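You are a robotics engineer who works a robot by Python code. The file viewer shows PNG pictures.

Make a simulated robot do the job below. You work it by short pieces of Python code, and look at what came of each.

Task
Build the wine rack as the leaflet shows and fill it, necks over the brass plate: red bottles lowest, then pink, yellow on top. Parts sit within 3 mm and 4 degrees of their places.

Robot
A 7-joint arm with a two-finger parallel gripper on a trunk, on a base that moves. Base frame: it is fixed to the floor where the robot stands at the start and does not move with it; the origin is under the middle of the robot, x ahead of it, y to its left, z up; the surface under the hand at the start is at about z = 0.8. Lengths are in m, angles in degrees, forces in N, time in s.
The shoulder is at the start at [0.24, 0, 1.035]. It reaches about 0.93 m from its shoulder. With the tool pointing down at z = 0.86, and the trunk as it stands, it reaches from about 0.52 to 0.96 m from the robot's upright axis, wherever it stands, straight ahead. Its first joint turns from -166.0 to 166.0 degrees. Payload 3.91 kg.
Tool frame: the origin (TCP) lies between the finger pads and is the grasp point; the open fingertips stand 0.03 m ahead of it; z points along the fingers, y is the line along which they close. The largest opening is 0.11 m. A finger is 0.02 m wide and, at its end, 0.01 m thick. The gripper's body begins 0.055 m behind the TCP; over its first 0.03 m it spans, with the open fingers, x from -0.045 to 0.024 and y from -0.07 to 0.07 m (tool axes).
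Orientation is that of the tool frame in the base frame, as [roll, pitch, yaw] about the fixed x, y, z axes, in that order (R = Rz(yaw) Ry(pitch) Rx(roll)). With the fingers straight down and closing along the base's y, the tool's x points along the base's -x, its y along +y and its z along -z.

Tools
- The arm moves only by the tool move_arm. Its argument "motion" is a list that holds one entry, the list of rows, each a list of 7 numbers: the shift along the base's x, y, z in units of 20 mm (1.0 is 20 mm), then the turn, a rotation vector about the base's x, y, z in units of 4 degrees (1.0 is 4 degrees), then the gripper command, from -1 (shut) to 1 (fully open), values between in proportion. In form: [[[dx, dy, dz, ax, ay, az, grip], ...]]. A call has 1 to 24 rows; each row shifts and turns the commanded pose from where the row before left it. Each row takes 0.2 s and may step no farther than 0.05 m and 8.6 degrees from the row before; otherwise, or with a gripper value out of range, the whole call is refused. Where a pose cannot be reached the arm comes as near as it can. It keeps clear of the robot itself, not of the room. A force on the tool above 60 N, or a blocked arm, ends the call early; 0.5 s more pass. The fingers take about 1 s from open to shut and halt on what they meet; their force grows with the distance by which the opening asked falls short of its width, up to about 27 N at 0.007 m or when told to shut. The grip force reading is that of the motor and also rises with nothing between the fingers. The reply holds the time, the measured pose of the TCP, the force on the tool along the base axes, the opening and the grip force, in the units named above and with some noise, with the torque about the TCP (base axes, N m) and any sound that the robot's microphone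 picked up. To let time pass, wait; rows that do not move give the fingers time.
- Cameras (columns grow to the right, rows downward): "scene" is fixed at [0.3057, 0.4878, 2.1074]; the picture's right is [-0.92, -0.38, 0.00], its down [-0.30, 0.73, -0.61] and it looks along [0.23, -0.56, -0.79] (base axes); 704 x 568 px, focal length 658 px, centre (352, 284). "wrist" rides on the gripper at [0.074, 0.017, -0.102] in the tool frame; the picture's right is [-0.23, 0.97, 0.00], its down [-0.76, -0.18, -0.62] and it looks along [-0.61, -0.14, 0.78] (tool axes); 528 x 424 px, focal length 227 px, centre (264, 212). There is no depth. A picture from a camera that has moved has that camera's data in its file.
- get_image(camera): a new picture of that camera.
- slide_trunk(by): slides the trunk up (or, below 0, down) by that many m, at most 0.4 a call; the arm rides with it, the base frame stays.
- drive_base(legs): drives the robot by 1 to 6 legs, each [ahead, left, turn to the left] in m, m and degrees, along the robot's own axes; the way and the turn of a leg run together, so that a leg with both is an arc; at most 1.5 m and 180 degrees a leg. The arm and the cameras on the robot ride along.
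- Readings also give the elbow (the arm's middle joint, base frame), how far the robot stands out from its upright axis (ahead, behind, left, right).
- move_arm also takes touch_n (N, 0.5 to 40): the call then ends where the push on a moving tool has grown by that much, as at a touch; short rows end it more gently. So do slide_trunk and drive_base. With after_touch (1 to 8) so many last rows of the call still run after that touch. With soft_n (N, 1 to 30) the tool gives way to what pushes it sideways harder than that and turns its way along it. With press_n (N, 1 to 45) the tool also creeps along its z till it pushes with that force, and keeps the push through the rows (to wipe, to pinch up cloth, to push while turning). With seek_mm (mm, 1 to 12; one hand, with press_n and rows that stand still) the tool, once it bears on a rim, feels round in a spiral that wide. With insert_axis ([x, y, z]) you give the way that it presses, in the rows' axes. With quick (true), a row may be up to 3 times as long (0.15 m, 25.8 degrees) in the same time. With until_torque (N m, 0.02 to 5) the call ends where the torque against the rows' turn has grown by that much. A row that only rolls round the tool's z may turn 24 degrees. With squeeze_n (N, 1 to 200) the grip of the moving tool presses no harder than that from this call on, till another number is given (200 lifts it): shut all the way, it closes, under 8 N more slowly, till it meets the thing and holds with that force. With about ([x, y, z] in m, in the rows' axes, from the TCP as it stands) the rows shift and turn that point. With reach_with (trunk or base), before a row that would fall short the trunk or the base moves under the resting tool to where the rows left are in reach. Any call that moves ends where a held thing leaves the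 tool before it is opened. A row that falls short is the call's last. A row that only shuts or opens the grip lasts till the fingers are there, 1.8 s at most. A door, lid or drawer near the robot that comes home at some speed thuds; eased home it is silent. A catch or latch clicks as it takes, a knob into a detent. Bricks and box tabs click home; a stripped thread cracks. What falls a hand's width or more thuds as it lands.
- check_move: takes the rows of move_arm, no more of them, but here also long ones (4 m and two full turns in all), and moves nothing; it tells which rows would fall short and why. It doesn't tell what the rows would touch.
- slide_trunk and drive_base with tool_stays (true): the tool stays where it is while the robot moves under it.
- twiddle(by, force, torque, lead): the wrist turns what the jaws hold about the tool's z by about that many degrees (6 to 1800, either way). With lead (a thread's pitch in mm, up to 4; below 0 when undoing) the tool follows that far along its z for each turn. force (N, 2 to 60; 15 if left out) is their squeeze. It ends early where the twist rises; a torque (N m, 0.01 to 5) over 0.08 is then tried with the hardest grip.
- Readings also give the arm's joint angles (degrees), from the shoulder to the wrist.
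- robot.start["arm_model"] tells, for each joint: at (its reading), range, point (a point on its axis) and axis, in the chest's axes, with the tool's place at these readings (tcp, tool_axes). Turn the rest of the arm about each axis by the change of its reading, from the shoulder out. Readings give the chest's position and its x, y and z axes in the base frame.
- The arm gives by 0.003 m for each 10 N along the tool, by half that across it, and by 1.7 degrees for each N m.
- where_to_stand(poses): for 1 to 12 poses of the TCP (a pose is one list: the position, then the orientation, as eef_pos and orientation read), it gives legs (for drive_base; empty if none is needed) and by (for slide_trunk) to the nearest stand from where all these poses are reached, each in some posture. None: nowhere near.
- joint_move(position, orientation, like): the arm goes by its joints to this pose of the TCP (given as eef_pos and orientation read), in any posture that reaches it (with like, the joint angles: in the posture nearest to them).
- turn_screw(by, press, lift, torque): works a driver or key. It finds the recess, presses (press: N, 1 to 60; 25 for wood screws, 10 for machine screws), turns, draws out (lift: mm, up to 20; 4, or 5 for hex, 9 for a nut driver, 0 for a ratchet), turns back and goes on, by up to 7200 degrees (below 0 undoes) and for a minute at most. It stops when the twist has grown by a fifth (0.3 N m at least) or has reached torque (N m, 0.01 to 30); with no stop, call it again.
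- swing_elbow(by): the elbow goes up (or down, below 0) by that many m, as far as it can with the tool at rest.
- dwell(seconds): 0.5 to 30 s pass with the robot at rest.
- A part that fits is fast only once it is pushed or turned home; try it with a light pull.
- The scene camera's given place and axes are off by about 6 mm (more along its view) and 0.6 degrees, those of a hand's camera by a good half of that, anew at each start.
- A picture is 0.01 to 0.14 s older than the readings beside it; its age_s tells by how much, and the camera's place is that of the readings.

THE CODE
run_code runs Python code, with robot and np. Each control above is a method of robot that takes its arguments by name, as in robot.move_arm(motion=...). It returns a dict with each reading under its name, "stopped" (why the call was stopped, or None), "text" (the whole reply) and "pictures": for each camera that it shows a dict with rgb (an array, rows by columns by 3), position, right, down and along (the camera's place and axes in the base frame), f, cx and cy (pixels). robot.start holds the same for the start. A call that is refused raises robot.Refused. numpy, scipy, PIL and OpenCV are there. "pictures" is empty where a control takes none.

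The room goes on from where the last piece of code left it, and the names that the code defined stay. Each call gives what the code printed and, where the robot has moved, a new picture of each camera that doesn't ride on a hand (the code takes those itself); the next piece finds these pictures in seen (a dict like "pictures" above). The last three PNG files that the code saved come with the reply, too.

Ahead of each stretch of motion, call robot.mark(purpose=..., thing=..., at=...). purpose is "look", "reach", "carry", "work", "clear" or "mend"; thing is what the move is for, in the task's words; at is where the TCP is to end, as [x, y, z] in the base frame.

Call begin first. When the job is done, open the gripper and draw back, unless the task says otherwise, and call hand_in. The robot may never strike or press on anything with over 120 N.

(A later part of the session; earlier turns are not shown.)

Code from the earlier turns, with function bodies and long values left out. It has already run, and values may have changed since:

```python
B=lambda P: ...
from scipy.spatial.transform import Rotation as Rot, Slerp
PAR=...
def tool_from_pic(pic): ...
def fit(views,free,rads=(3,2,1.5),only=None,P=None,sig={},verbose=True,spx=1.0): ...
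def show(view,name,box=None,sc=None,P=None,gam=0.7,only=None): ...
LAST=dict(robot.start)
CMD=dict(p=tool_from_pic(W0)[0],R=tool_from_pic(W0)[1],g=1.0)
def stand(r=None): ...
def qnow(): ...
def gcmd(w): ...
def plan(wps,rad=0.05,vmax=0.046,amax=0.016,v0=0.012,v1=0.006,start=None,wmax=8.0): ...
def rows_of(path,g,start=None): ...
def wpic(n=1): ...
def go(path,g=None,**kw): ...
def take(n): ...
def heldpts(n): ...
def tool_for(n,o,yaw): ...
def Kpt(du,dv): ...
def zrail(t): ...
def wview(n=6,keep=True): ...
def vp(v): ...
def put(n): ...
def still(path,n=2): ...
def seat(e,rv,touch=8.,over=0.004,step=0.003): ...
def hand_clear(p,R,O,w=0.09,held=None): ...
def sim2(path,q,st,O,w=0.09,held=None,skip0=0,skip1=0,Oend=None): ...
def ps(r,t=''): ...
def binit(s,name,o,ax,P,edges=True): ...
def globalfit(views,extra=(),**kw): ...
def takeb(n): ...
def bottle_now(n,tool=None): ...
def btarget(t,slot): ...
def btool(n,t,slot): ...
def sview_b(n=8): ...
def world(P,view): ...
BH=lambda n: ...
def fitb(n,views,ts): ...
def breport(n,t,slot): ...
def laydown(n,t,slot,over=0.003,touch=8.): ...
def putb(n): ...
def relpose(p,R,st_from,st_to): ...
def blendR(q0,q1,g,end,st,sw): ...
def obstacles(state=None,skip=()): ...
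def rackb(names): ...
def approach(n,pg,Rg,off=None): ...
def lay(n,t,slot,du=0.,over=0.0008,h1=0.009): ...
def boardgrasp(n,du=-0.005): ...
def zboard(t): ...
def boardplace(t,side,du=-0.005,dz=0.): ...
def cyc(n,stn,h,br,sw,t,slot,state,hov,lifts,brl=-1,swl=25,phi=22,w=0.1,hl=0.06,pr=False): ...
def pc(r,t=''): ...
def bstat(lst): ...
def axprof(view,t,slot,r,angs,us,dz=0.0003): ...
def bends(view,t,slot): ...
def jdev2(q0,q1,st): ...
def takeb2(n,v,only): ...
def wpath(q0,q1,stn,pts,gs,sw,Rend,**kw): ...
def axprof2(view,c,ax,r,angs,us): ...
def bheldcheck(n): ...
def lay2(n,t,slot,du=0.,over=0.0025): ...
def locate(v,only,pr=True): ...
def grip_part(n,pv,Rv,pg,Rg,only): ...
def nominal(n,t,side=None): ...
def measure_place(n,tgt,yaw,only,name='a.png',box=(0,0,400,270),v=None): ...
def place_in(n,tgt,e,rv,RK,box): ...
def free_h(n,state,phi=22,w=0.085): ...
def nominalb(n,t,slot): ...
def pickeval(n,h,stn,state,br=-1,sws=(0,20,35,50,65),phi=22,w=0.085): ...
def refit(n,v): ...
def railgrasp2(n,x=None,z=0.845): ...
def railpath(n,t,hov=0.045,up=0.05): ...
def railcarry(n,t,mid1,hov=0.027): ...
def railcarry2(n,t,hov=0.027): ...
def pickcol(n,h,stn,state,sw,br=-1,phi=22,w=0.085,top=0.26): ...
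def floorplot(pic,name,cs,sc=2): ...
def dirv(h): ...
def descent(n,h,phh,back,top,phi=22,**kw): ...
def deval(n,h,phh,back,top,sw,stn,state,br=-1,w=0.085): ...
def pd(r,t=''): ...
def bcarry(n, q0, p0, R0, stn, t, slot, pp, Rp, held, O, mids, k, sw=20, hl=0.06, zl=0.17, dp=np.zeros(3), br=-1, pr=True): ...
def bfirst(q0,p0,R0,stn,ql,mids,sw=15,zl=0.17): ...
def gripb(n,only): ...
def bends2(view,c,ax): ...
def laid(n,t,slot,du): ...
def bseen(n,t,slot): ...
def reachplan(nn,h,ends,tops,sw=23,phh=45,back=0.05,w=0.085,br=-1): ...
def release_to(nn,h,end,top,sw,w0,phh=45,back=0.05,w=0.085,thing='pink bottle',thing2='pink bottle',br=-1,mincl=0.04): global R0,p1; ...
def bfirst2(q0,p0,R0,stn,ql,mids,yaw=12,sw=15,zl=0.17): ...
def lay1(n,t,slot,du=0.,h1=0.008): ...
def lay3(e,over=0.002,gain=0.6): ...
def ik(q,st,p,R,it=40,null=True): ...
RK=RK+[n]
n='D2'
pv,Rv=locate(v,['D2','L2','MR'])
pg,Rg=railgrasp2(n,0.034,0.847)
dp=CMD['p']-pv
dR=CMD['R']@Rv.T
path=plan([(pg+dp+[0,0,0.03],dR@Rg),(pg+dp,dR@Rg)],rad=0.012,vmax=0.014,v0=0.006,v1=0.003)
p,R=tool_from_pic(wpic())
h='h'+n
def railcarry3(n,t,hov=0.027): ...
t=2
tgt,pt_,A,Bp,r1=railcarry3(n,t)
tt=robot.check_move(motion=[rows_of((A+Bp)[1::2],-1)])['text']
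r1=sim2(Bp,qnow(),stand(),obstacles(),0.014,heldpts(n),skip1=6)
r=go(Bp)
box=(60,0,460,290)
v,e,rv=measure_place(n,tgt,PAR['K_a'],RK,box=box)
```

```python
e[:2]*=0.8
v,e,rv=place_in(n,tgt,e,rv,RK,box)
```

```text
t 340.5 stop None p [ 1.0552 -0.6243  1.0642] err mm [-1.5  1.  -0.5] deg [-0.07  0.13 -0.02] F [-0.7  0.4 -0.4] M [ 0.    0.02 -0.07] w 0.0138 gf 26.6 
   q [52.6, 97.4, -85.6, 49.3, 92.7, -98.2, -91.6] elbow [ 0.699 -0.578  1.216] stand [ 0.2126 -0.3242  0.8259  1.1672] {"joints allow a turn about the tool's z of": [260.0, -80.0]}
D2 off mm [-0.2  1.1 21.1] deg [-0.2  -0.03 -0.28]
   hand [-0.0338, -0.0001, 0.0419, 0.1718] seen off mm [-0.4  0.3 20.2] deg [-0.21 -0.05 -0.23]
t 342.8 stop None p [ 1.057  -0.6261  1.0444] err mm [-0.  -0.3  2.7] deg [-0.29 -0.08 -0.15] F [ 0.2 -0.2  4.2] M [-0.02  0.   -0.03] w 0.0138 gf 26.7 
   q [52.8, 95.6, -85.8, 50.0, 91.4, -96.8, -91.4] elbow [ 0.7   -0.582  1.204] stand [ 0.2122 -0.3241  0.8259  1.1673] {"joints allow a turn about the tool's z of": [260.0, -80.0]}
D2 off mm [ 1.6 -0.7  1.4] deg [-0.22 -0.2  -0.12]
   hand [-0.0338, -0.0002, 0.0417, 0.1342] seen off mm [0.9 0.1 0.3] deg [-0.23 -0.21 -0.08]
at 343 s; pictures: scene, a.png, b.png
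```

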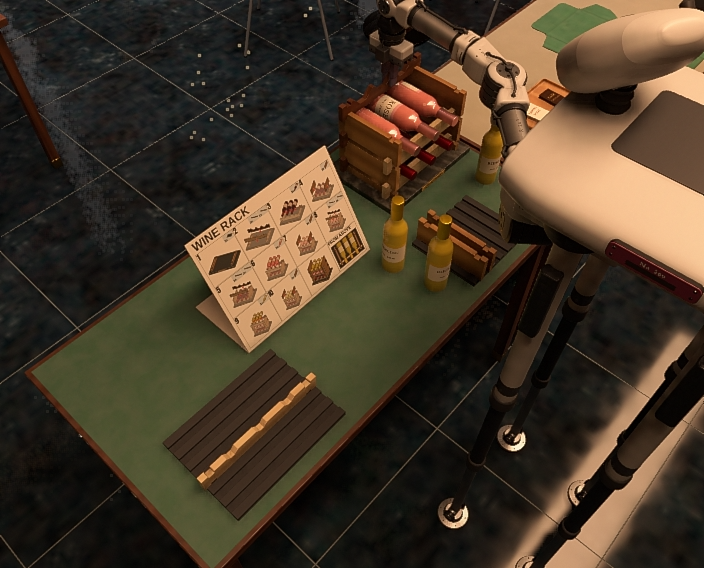

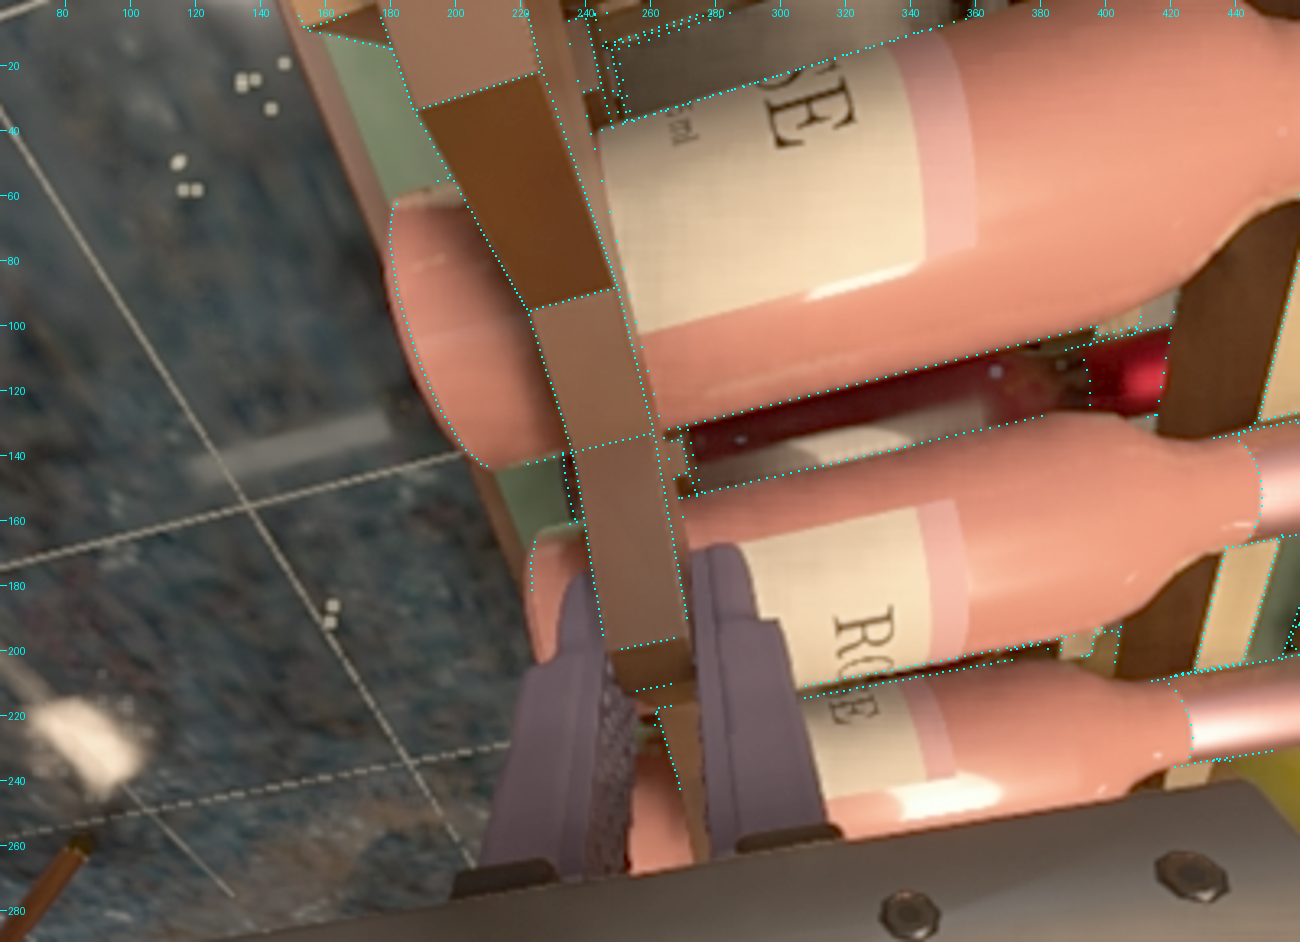

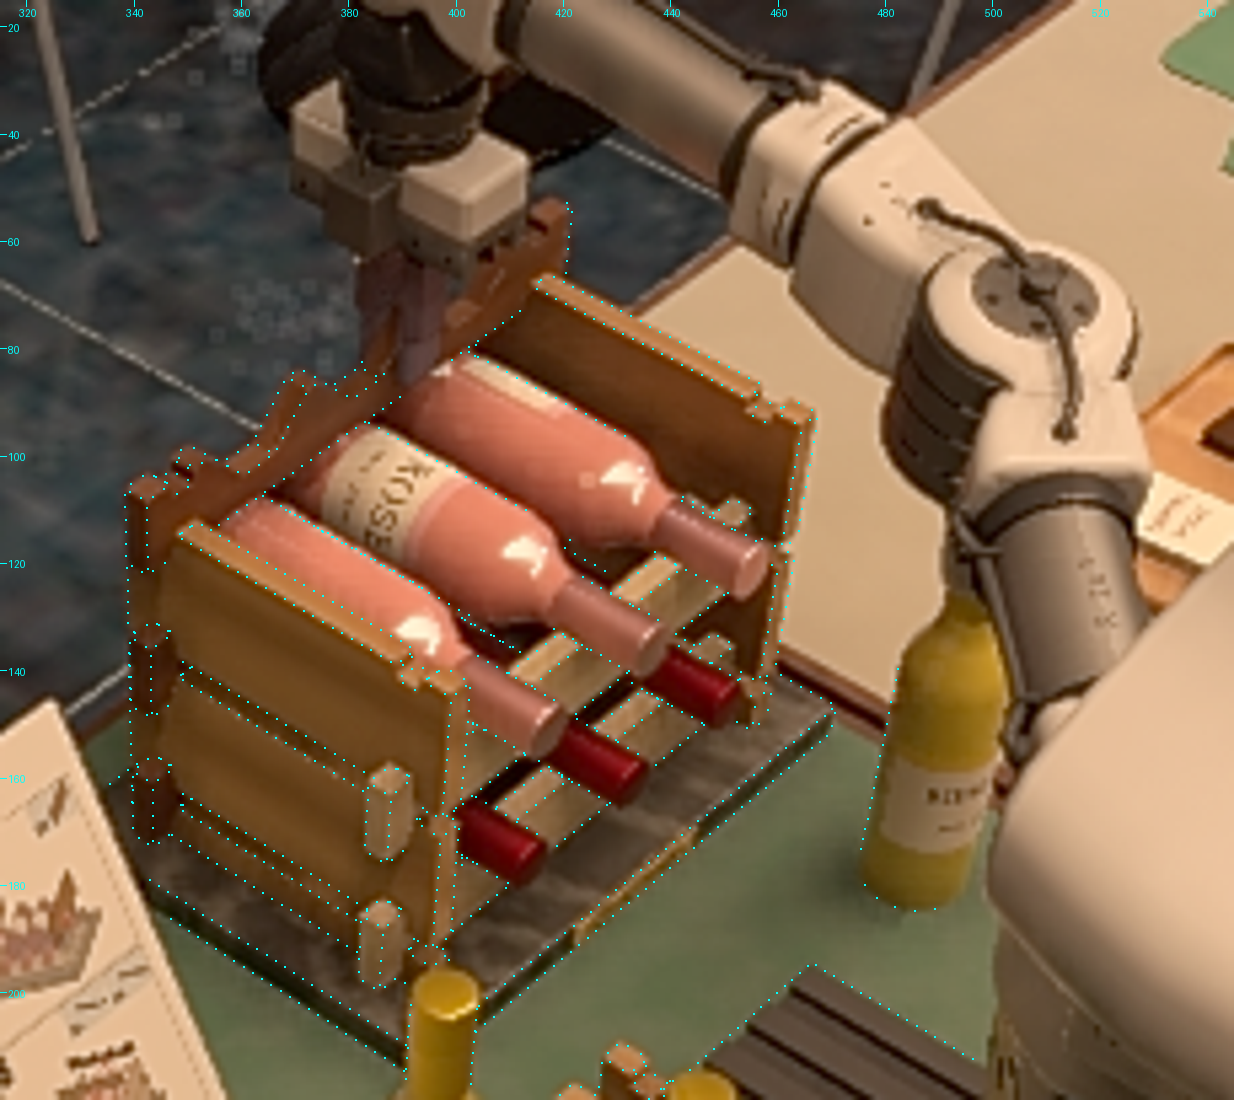

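```python
put(n);nominal(n,t);RK=RK+[n]
p1=CMD['p'].copy();R0=CMD['R'].copy();O=obstacles()
n='L2';pg,Rg=railgrasp2(n,0.028,0.8505)
A=plan([(p1+[0,0,0.078],R0),(np.array([0.93,-0.46,1.12]),Rg)],rad=0.035,v0=0.008,v1=0.02)
Bp=plan([(np.array([0.78,-0.17,1.125]),Rg),(pg+[0,0,0.16],Rg),(pg+[0,0,0.046],Rg)],start=A[-1],rad=[0.12,0.08],v0=0.016,v1=0.005,vmax=0.048);Bp=still(Bp,min(2,24-len(Bp)))
r=sim2(A+Bp,qnow(),stand(),O,0.026,skip0=2);ps(r,f'{len(A)} {len(Bp)}');cl=[hand_clear(a,b,O,0.026)[::2] for a,b in A+Bp];print(cl)
assert min(c[0] for c in cl[2:-5])>0.03 and len(Bp)<=24
robot.mark(purpose='clear',thing='dark rail',at=B(p1+[0,0,0.06]).tolist())
r=go([(p1,R0)],gcmd(0.026));assert LAST['gripper_width']>0.023
robot.mark(purpose='reach',thing='light rail',at=B(pg).tolist())
r=go(A);assert r['stopped'] is None
r=go(Bp)
v=wview(8);pv,Rv=locate(v,['L2','MR']);show(v,'a.png',gam=0.6);print((CMD['p']-pv)*1e3)
s=sview_b(12);show(s,'b.png',(315,15,545,220),gam=0.7)
```

```text
9 23 {'q': [-29.0, 95.0, -105.0, 83.0, 97.0, -75.0, 21.0], 'worst': (0.022, 'fing', 'L2', 29), 'self': (0.082, 'upper', 'self', 8), 'err': np.float64(0.0), 'dq': 15, 'n': 32, 'lim': 12}
[(0.005, 'D2'), (0.01, 'D2'), (0.044, 'D2'), (0.05, 'D2'), (0.059, 'D2'), (0.075, 'D2'), (0.079, 'S2'), (0.078, 'S2'), (0.078, 'S2'), (0.078, 'S2'), (0.081, 'S2'), (0.101, 'S2'), (0.103, 'leaf'), (0.086, 'Y2'), (0.076, 'Y2'), (0.087, 'Y2'), (0.114, 'Y2'), (0.151, 'Y2'), (0.181, 'leaf'), (0.186, 'leaf'), (0.191, 'leaf'), (0.188, 'L2'), (0.172, 'L2'), (0.159, 'L2'), (0.141, 'L2'), (0.108, 'L2'), (0.073, 'L2'), (0.047, 'L2'), (0.03, 'L2'), (0.022, 'L2'), (0.022, 'L2'), (0.022, 'L2')]
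t 343.9 stop None p [ 1.0571 -0.626   1.0444] err mm [ 0.  -0.2  2.7] deg [-0.29 -0.   -0.15] F [ 0.6 -0.5  0.1] M [-0.    0.01  0.01] w 0.0257 gf 0.0 
   q [52.8, 95.6, -85.7, 50.0, 91.4, -96.9, -91.4] elbow [ 0.7   -0.582  1.204] stand [ 0.2125 -0.3242  0.8313  1.1672] {'mean force': [-0.12, 0.38, -0.04], "joints allow a turn about the tool's z of": [260.0, -80.0]}
t 346.2 stop None p [ 0.9295 -0.4585  1.1191] err mm [-0.5  1.5 -0.9] deg [-0.05 -0.01  0.  ] F [-0.7 -0.6  0.2] M [ 0.   -0.03  0.  ] w 0.0257 gf 0.0 
   q [68.6, 104.2, -78.7, 98.8, 105.9, -98.7, -56.1] elbow [ 0.617 -0.629  1.262] stand [ 0.2137 -0.3234  0.8259  1.1657] {"joints allow a turn about the tool's z of": [160.0, -110.0]}
t 350.8 stop None p [0.6551 0.2227 0.896 ] err mm [-2.2 -2.2 -0.5] deg [0.05 0.05 0.05] F [ 0.7 -0.1  0.1] M [-0.02 -0.02  0.  ] w 0.0257 gf 0.1 
   q [-27.7, 92.0, -102.4, 83.7, 93.5, -77.8, 21.8] elbow [ 0.754 -0.117  1.176] stand [ 0.213  -0.3238  0.8313  1.1701] {'mean force': [0.08, -0.17, 0.1], "joints allow a turn about the tool's z of": [150.0, -190.0]}
view off [-0.66, 0.11, 0.11, -0.0, 0.0, 0.04]
[2.9545 2.0415 0.3453]
at 351 s; pictures: scene, a.png, b.png
```

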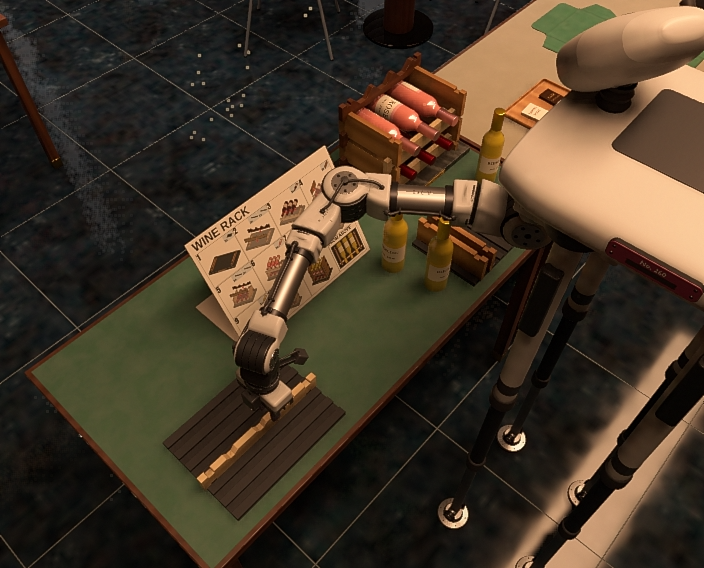

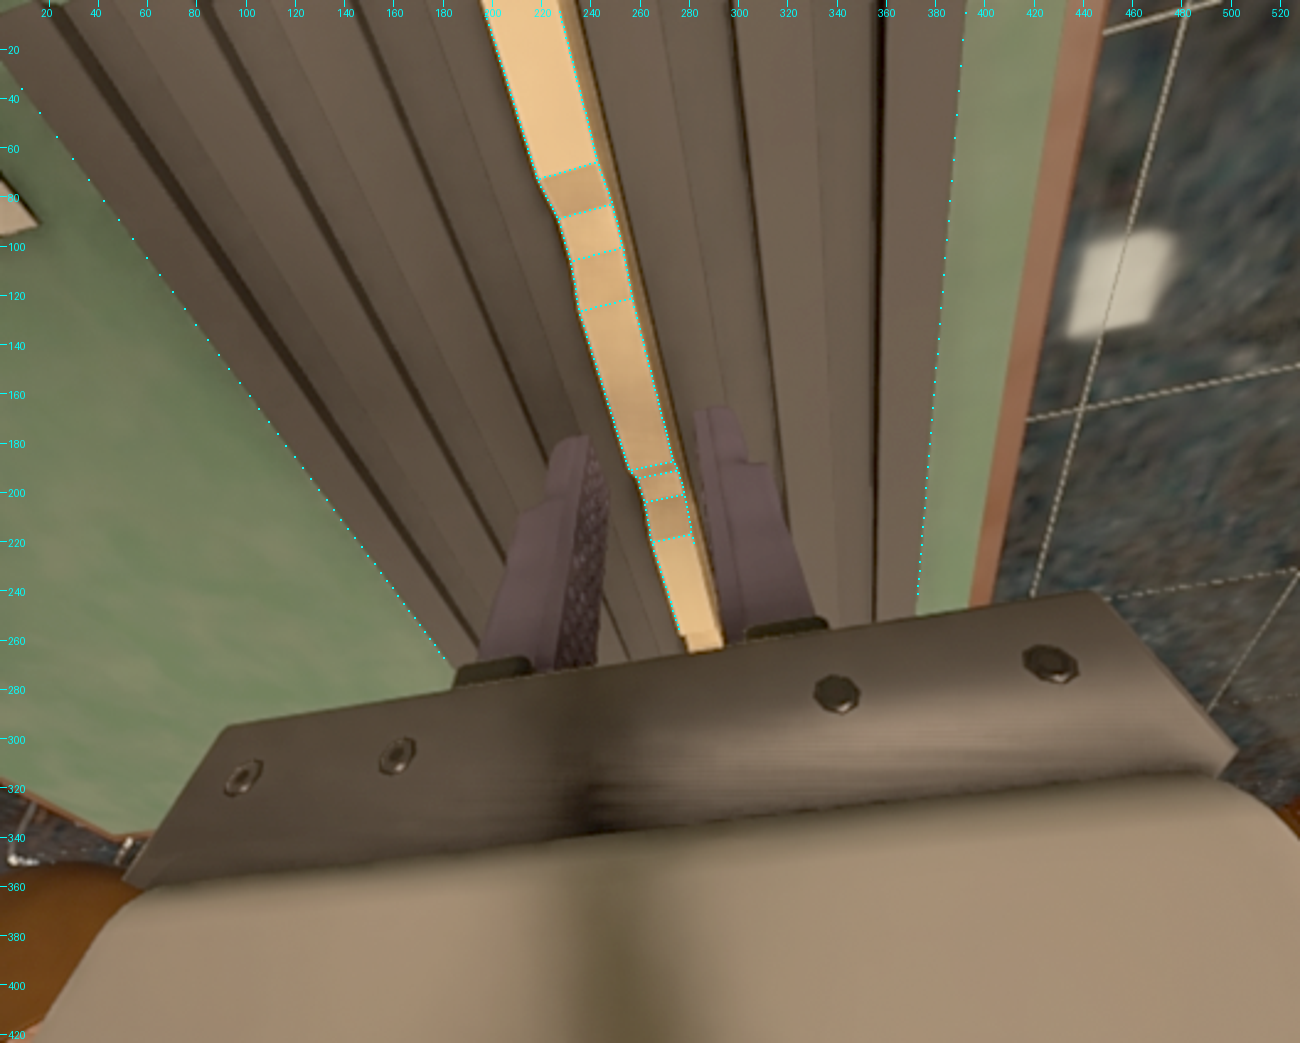

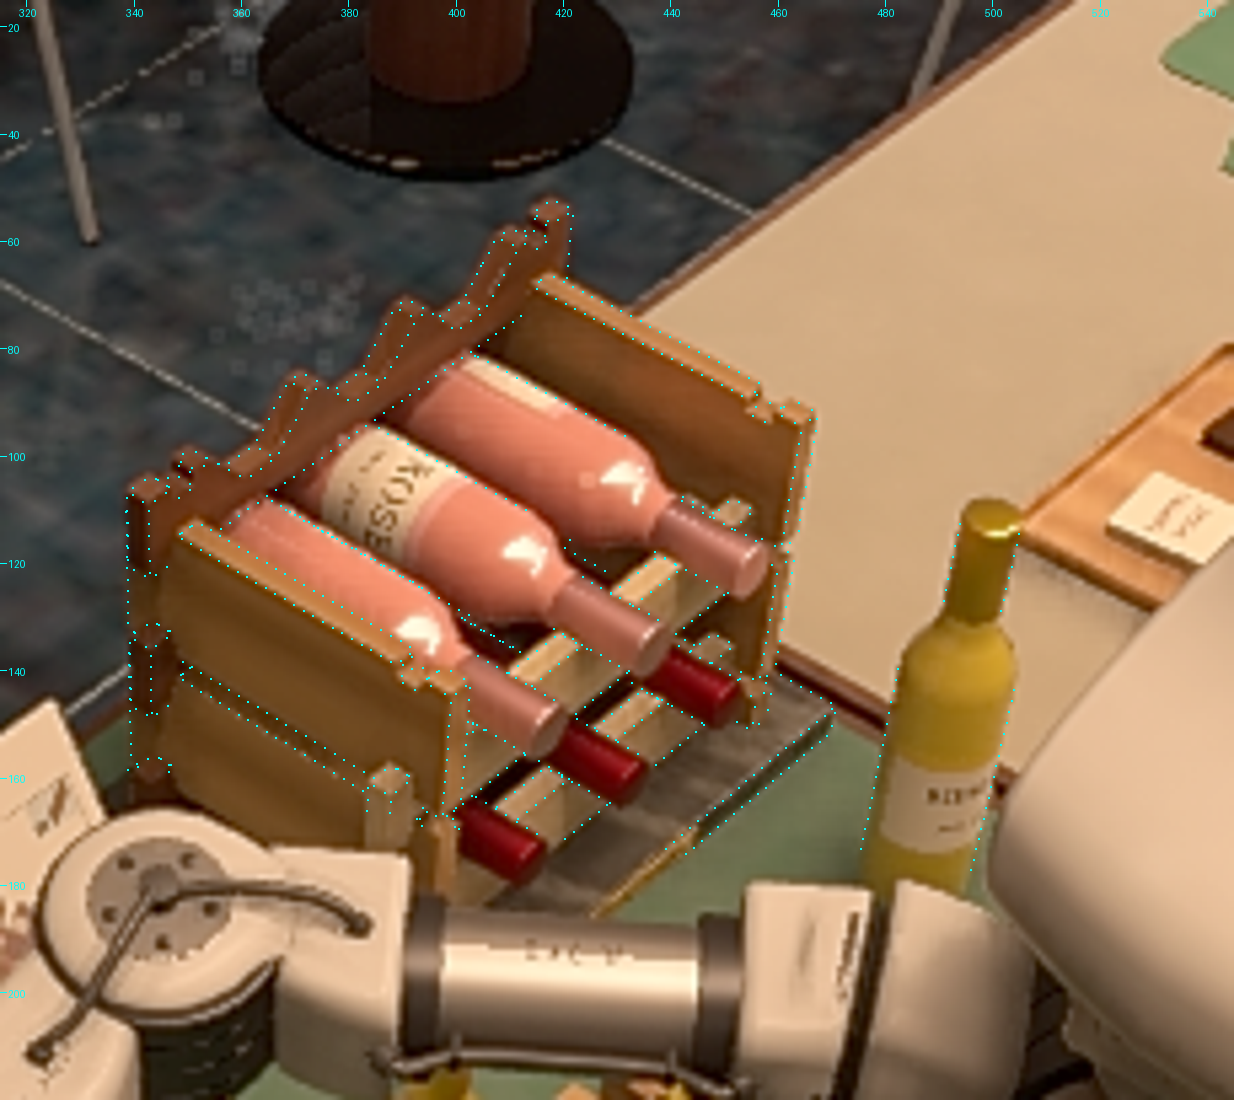

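```python
pv2=pv+0.5*(CMD['p']-tool_from_pic(wpic())[0])
v=grip_part(n,pv2,Rv,pg,Rg,['MR']);refit(n,v);show(v,'a.png',(100,0,460,290),gam=0.6)
tgt,pt_,A,Bp,r1=railcarry3(n,t);print(r1['Q'][::3].round(0))
tt=robot.check_move(motion=[rows_of((A+Bp)[1::2],-1)])['text'];print(tt)
```

```text
t 352.0 stop None p [0.6579 0.2255 0.8502] err mm [-1.3 -0.3 -0.4] deg [0.02 0.17 0.14] F [ 0.2 -1.   0.4] M [0.02 0.01 0.02] w 0.0257 gf 0.1 
   q [-28.6, 88.4, -105.3, 81.1, 91.0, -74.6, 20.9] elbow [ 0.747 -0.113  1.151] stand [ 0.213  -0.3238  0.8259  1.1701] {"joints allow a turn about the tool's z of": [150.0, -190.0]}
off grasp [ 0.5  0.6 -0.3]
t 352.8 stop None p [0.658  0.2256 0.8503] err mm [-1.2 -0.3 -0.4] deg [0.04 0.15 0.14] F [1.  0.1 1.1] M [ 0.15 -0.04 -0.04] w 0.0138 gf 27.0 
   q [-28.6, 88.4, -105.3, 81.1, 90.9, -74.6, 20.9] elbow [ 0.747 -0.113  1.151] stand [ 0.213  -0.3238  0.8259  1.1701] {'mean force': [0.17, -0.4, 0.16], "joints allow a turn about the tool's z of": [150.0, -190.0]}
in hand [-0.0273  0.0006  0.0443]
   hand [-0.0289, -0.0001, 0.0449, -0.0249] view [0.1, -0.0, 0.6]
   hand [-0.0289, -0.0002, 0.0451, -0.0349]
18 19 {'q': [80.0, 91.0, -75.0, 92.0, 91.0, -105.0, -76.0], 'worst': (0.048, 'held', 'Y2', 18), 'self': (0.075, 'upper', 'self', 30), 'err': np.float64(0.0), 'dq': 7, 'n': 37, 'lim': 6}
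[(0.006, 'table'), (0.013, 'table'), (0.024, 'table'), (0.041, 'table'), (0.067, 'table'), (0.102, 'table'), (0.138, 'table'), (0.166, 'table'), (0.194, 'table'), (0.208, 'leaf'), (0.201, 'Y2'), (0.163, 'Y2'), (0.126, 'Y2'), (0.095, 'Y2'), (0.072, 'Y2'), (0.058, 'Y2'), (0.051, 'Y2'), (0.049, 'Y2'), (0.048, 'Y2'), (0.048, 'Y2'), (0.051, 'Y2'), (0.056, 'Y2'), (0.062, 'Y2'), (0.07, 'Y2'), (0.078, 'S2'), (0.072, 'S2'), (0.067, 'S2'), (0.065, 'S2'), (0.063, 'S2'), (0.063, 'S2'), (0.061, 'S2'), (0.046, 'S2'), (0.028, 'S3'), (0.015, 'S2'), (0.01, 'S2'), (0.01, 'S2'), (0.01, 'S2')]
[[ -29.   89. -105.   81.   91.  -75.   21.]
 [ -28.   91. -103.   82.   93.  -77.   21.]
 [ -22.   99.  -96.   90.   99.  -84.   22.]
 [  -5.  106.  -88.  104.  106.  -88.   20.]
 [  15.  108.  -78.  116.  112.  -92.   14.]
 [  30.  107.  -73.  122.  113.  -95.    6.]
 [  37.  105.  -71.  124.  113.  -97.    2.]
 [  51.  101.  -68.  126.  112. -101.  -10.]
 [  67.   95.  -66.  122.  107. -107.  -30.]
 [  76.   94.  -68.  110.  101. -109.  -53.]
 [  79.   95.  -71.   94.   96. -109.  -72.]
 [  80.   91.  -75.   92.   92. -105.  -76.]
 [  80.   91.  -75.   92.   91. -105.  -76.]]
every row is in reach
at 353 s; pictures: scene, a.png
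```

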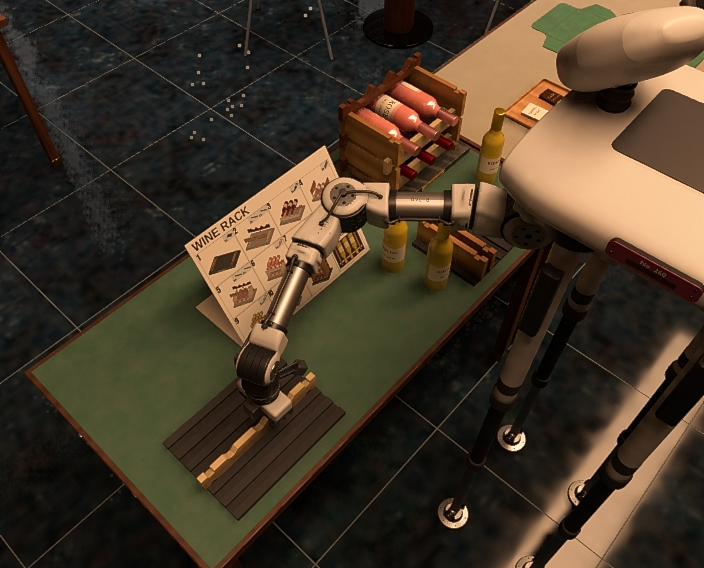

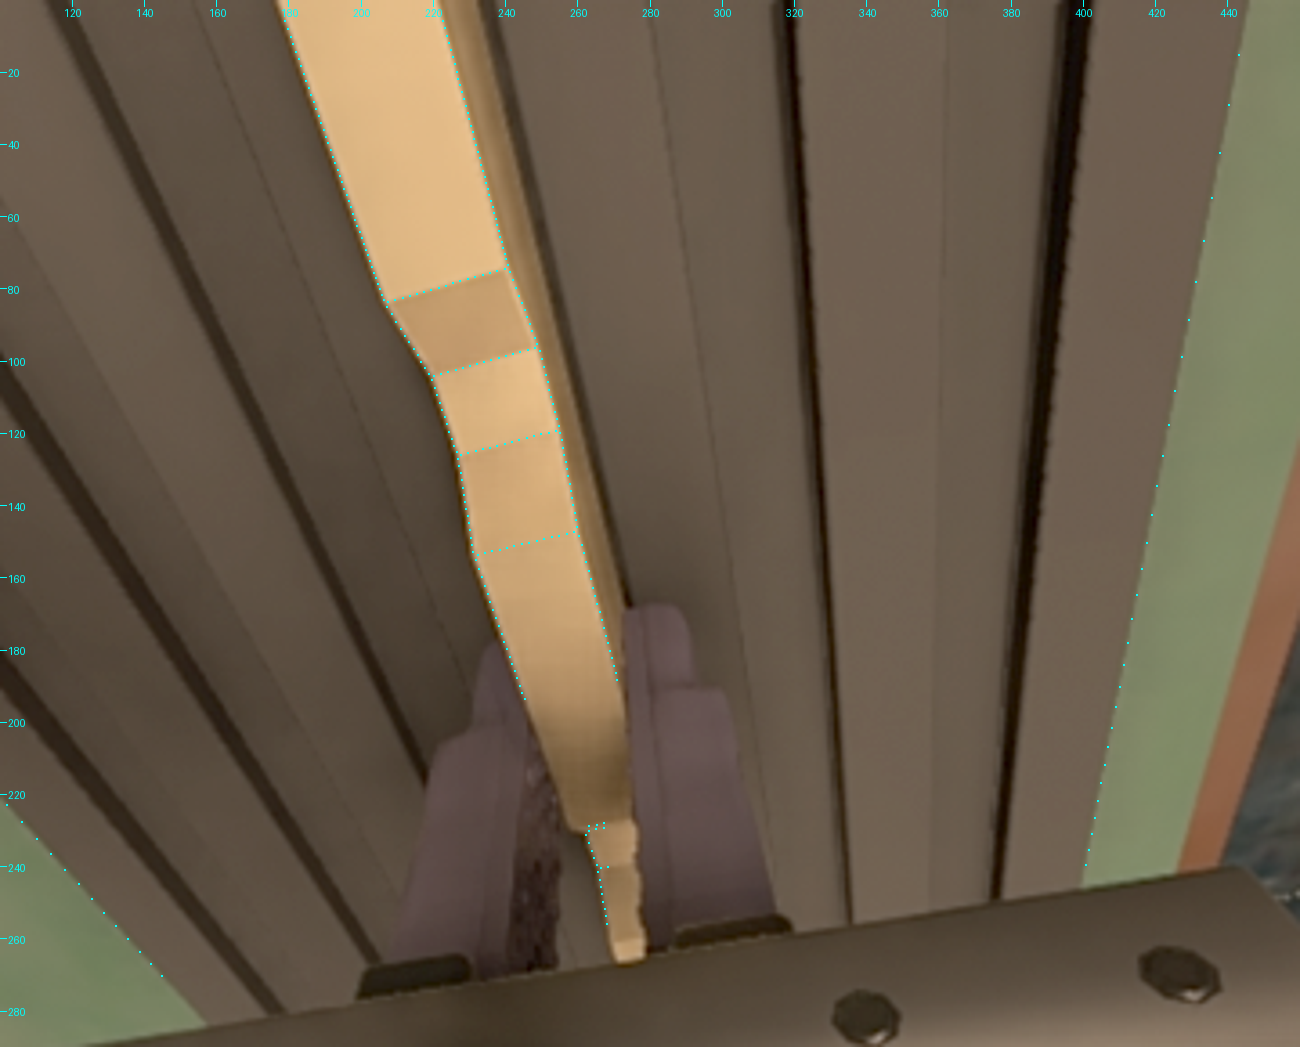

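```python
robot.mark(purpose='carry',thing='light rail',at=B(pt_).tolist())
r=go(A);assert r['stopped'] is None and 0.012<LAST['gripper_width']<0.015
v=wview(4);refit(n,v)
r1=sim2(Bp,qnow(),stand(),obstacles(),0.014,heldpts(n),skip1=6);ps(r1);assert r1['worst'][0]>0.035
r=go(Bp);assert r['stopped'] is None
box=(0,0,460,290)
v,e,rv=measure_place(n,tgt,PAR['K_a'],RK,box=box)
```

```text
t 356.9 stop None p [ 0.7687 -0.1305  1.1276] err mm [-1.3 -0.5 -0.6] deg [-0.11  0.11  0.18] F [-0.3  0.1 -1. ] M [-0.02 -0.02  0.02] w 0.0138 gf 27.4 
   q [35.3, 104.9, -70.4, 123.2, 113.5, -97.5, 3.1] elbow [ 0.757 -0.484  1.271] stand [ 0.2122 -0.3231  0.8313  1.1691] {"joints allow a turn about the tool's z of": [170.0, -180.0]}
   hand [-0.029, -0.0001, 0.0453, -0.0502]
 {'q': [80.0, 91.0, -75.0, 92.0, 91.0, -105.0, -76.0], 'worst': (0.048, 'held', 'Y2', 0), 'self': (0.075, 'upper', 'self', 12), 'err': np.float64(0.0), 'dq': 7, 'n': 19, 'lim': 6}
t 360.8 stop None p [ 0.8998 -0.6196  1.0739] err mm [-0.7  0.3  0.7] deg [-0.15  0.04  0.12] F [ 0.2  0.1 -1.5] M [-0.05 -0.01 -0.02] w 0.0138 gf 27.1 
   q [81.2, 98.9, -82.2, 91.7, 99.1, -97.6, -77.2] elbow [ 0.546 -0.665  1.225] stand [ 0.2131 -0.3237  0.8313  1.1682] {'mean force': [0.37, -0.07, -1.48], "joints allow a turn about the tool's z of": [230.0, -90.0]}
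L2 off mm [-0.8  0.2 27.6] deg [-0.15  0.04  0.15]
   hand [-0.029, -0.0001, 0.0451, -0.0581] seen off mm [-0.5  0.  26.3] deg [-0.21  0.05  0.14]
at 361 s; pictures: scene, a.png
```

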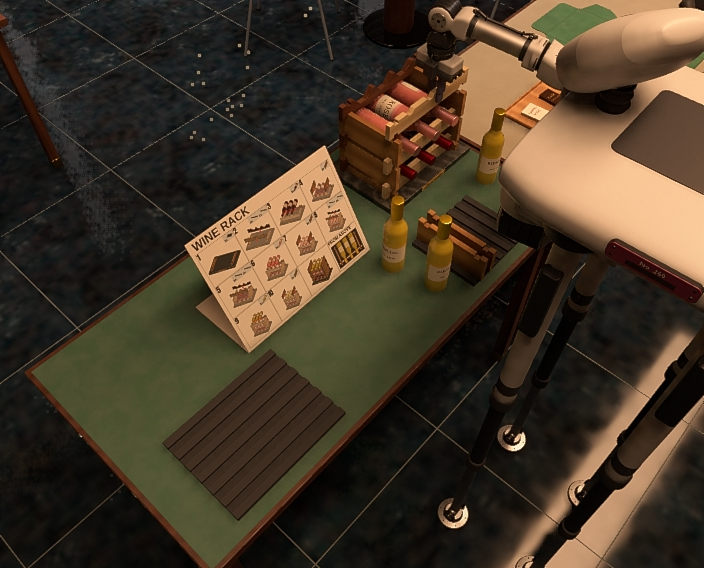

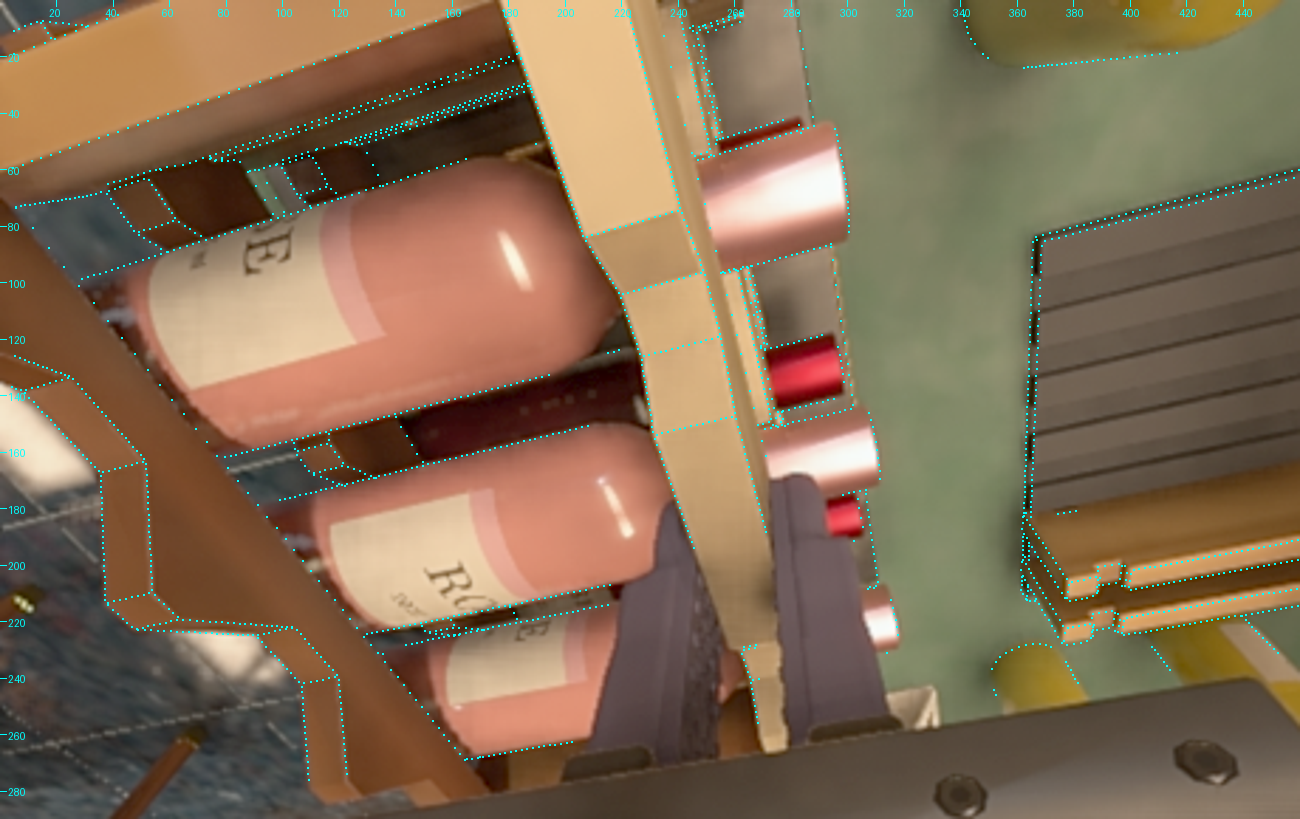

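```python
e[:2]*=0.8
r=seat(e,rv*0.7);v,e,rv=measure_place(n,tgt,PAR['K_a'],RK,box=box)
s=sview_b(8);show(s,'b.png',(315,15,545,220),gam=0.7)
```

```text
t 363.4 stop stopped in row 10: the force on the tool changed by as much as was asked; the commanded pose now lies on the row's line, as far along as the tool got p [ 0.9002 -0.6187  1.0535] err mm [-0.7  1.3  9.3] deg [ 0.33 -0.03  0.36] F [-0.  -0.8  0. ] M [ 0.09 -0.02  0.03] w 0.0138 gf 26.5 
   q [81.6, 96.7, -83.0, 92.8, 97.5, -96.5, -77.1] elbow [ 0.546 -0.668  1.212] stand [ 0.213  -0.3238  0.8313  1.1681] {"joints allow a turn about the tool's z of": [250.0, -90.0], 'stopped in row 10': "the force on the tool changed by as much as was asked; the commanded pose now lies on the row's line, as far along as the tool got"}
L2 off mm [-0.4  1.6  7.6] deg [ 0.46 -0.06  0.29]
   hand [-0.0289, -0.0001, 0.0451, -0.0608] seen off mm [-1.1  0.7  6.5] deg [ 0.4  -0.04  0.3 ]
at 363 s; pictures: scene, a.png, b.png
```

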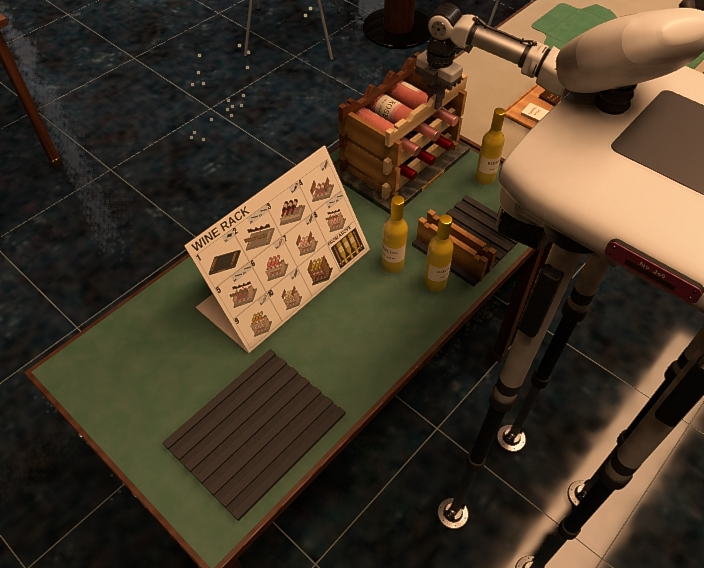

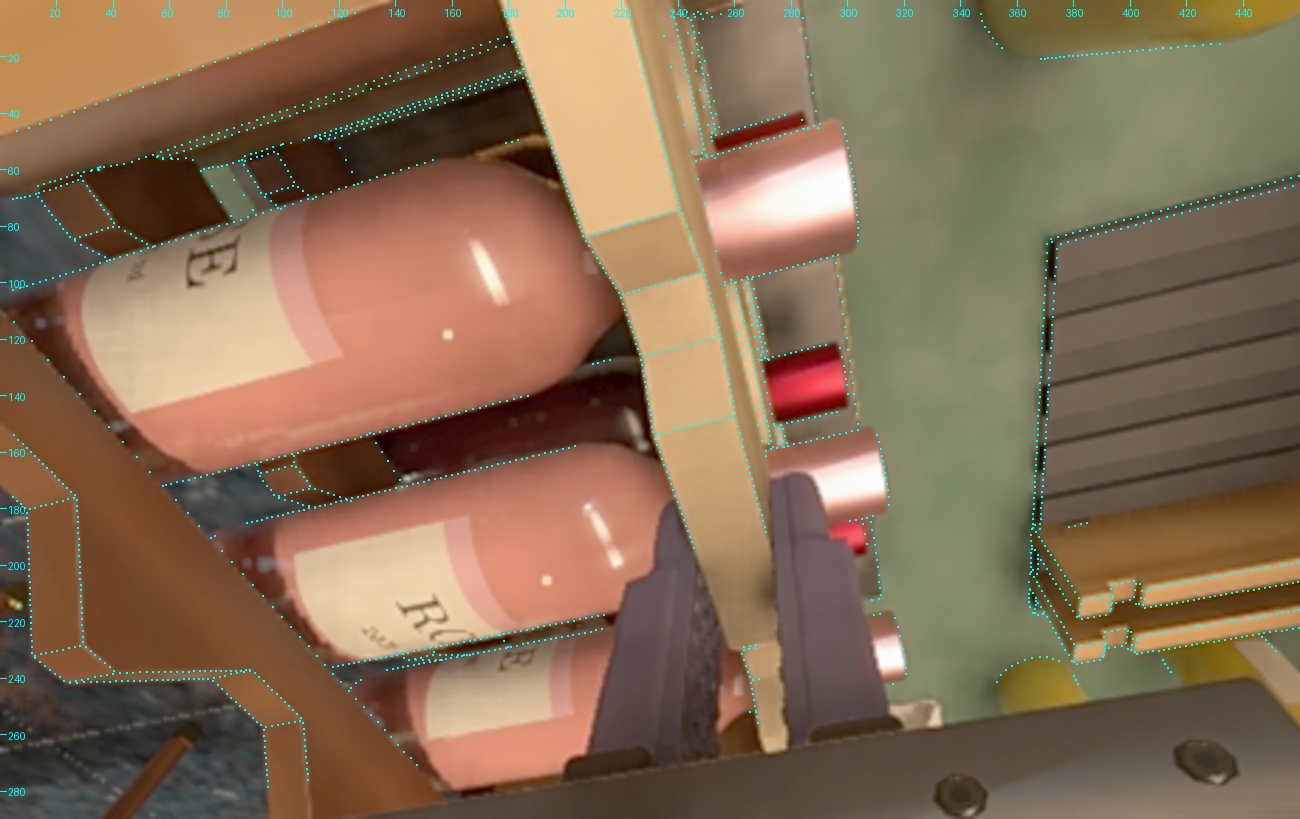

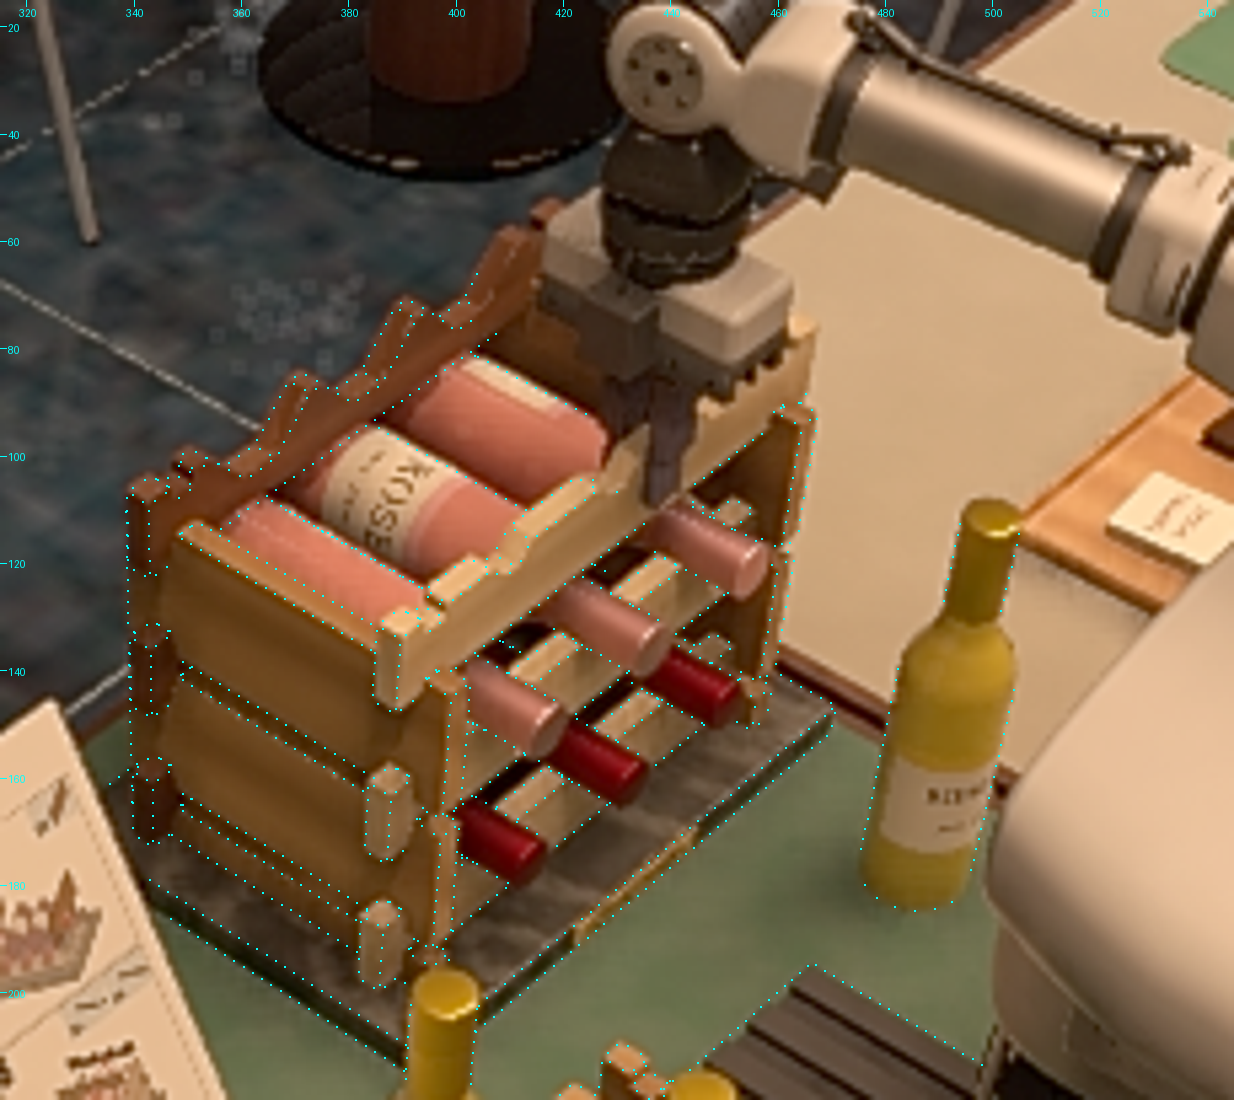

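```python
resync_p,resync_R=tool_from_pic(wpic())
print((CMD['p']-resync_p)*1e3,np.degrees(Rot.from_matrix(CMD['R']@resync_R.T).as_rotvec()))
# measured pose is the base for the correction
Rn=Rot.from_rotvec(-np.radians(rv*[0.3,0.5,0.8])).as_matrix()@CMD['R']
p=CMD['p']+[-e[0]*0.9,-e[1]*0.7,0.001]
zs=[0,0.0005,0.002,0.0045,0.007,0.009,0.0105]
r=go(still([(p-[0,0,z],Rn) for z in zs],1),touch_n=8.)
if r['stopped']:
    pm,_=tool_from_pic(wpic());CMD['p']=np.array([CMD['p'][0],CMD['p'][1],pm[2]-0.001])
v,e,rv=measure_place(n,tgt,PAR['K_a'],RK,box=box)
s=sview_b(8);show(s,'b.png',(315,15,545,220),gam=0.7)
```

```text
[ 0.7124 -1.2626 -1.    ] [-0.33    0.0291 -0.362 ]
t 365.1 stop None p [ 0.901  -0.6201  1.0473] err mm [-0.8  0.5  4.2] deg [-0.04  0.31 -0.02] F [0.3 0.  1. ] M [-0.11 -0.03  0.03] w 0.0138 gf 26.9 
   q [81.3, 96.3, -83.7, 92.7, 96.7, -96.4, -76.5] elbow [ 0.547 -0.665  1.211] stand [ 0.2128 -0.3237  0.8313  1.1683] {"joints allow a turn about the tool's z of": [250.0, -90.0]}
L2 off mm [ 0.3 -0.1  1.1] deg [-0.04  0.31 -0.33]
   hand [-0.0289, -0.0001, 0.045, -0.0612] seen off mm [ 0.3  0.2 -0.2] deg [-0.11  0.32 -0.3 ]
at 365 s; pictures: scene, a.png, b.png
```

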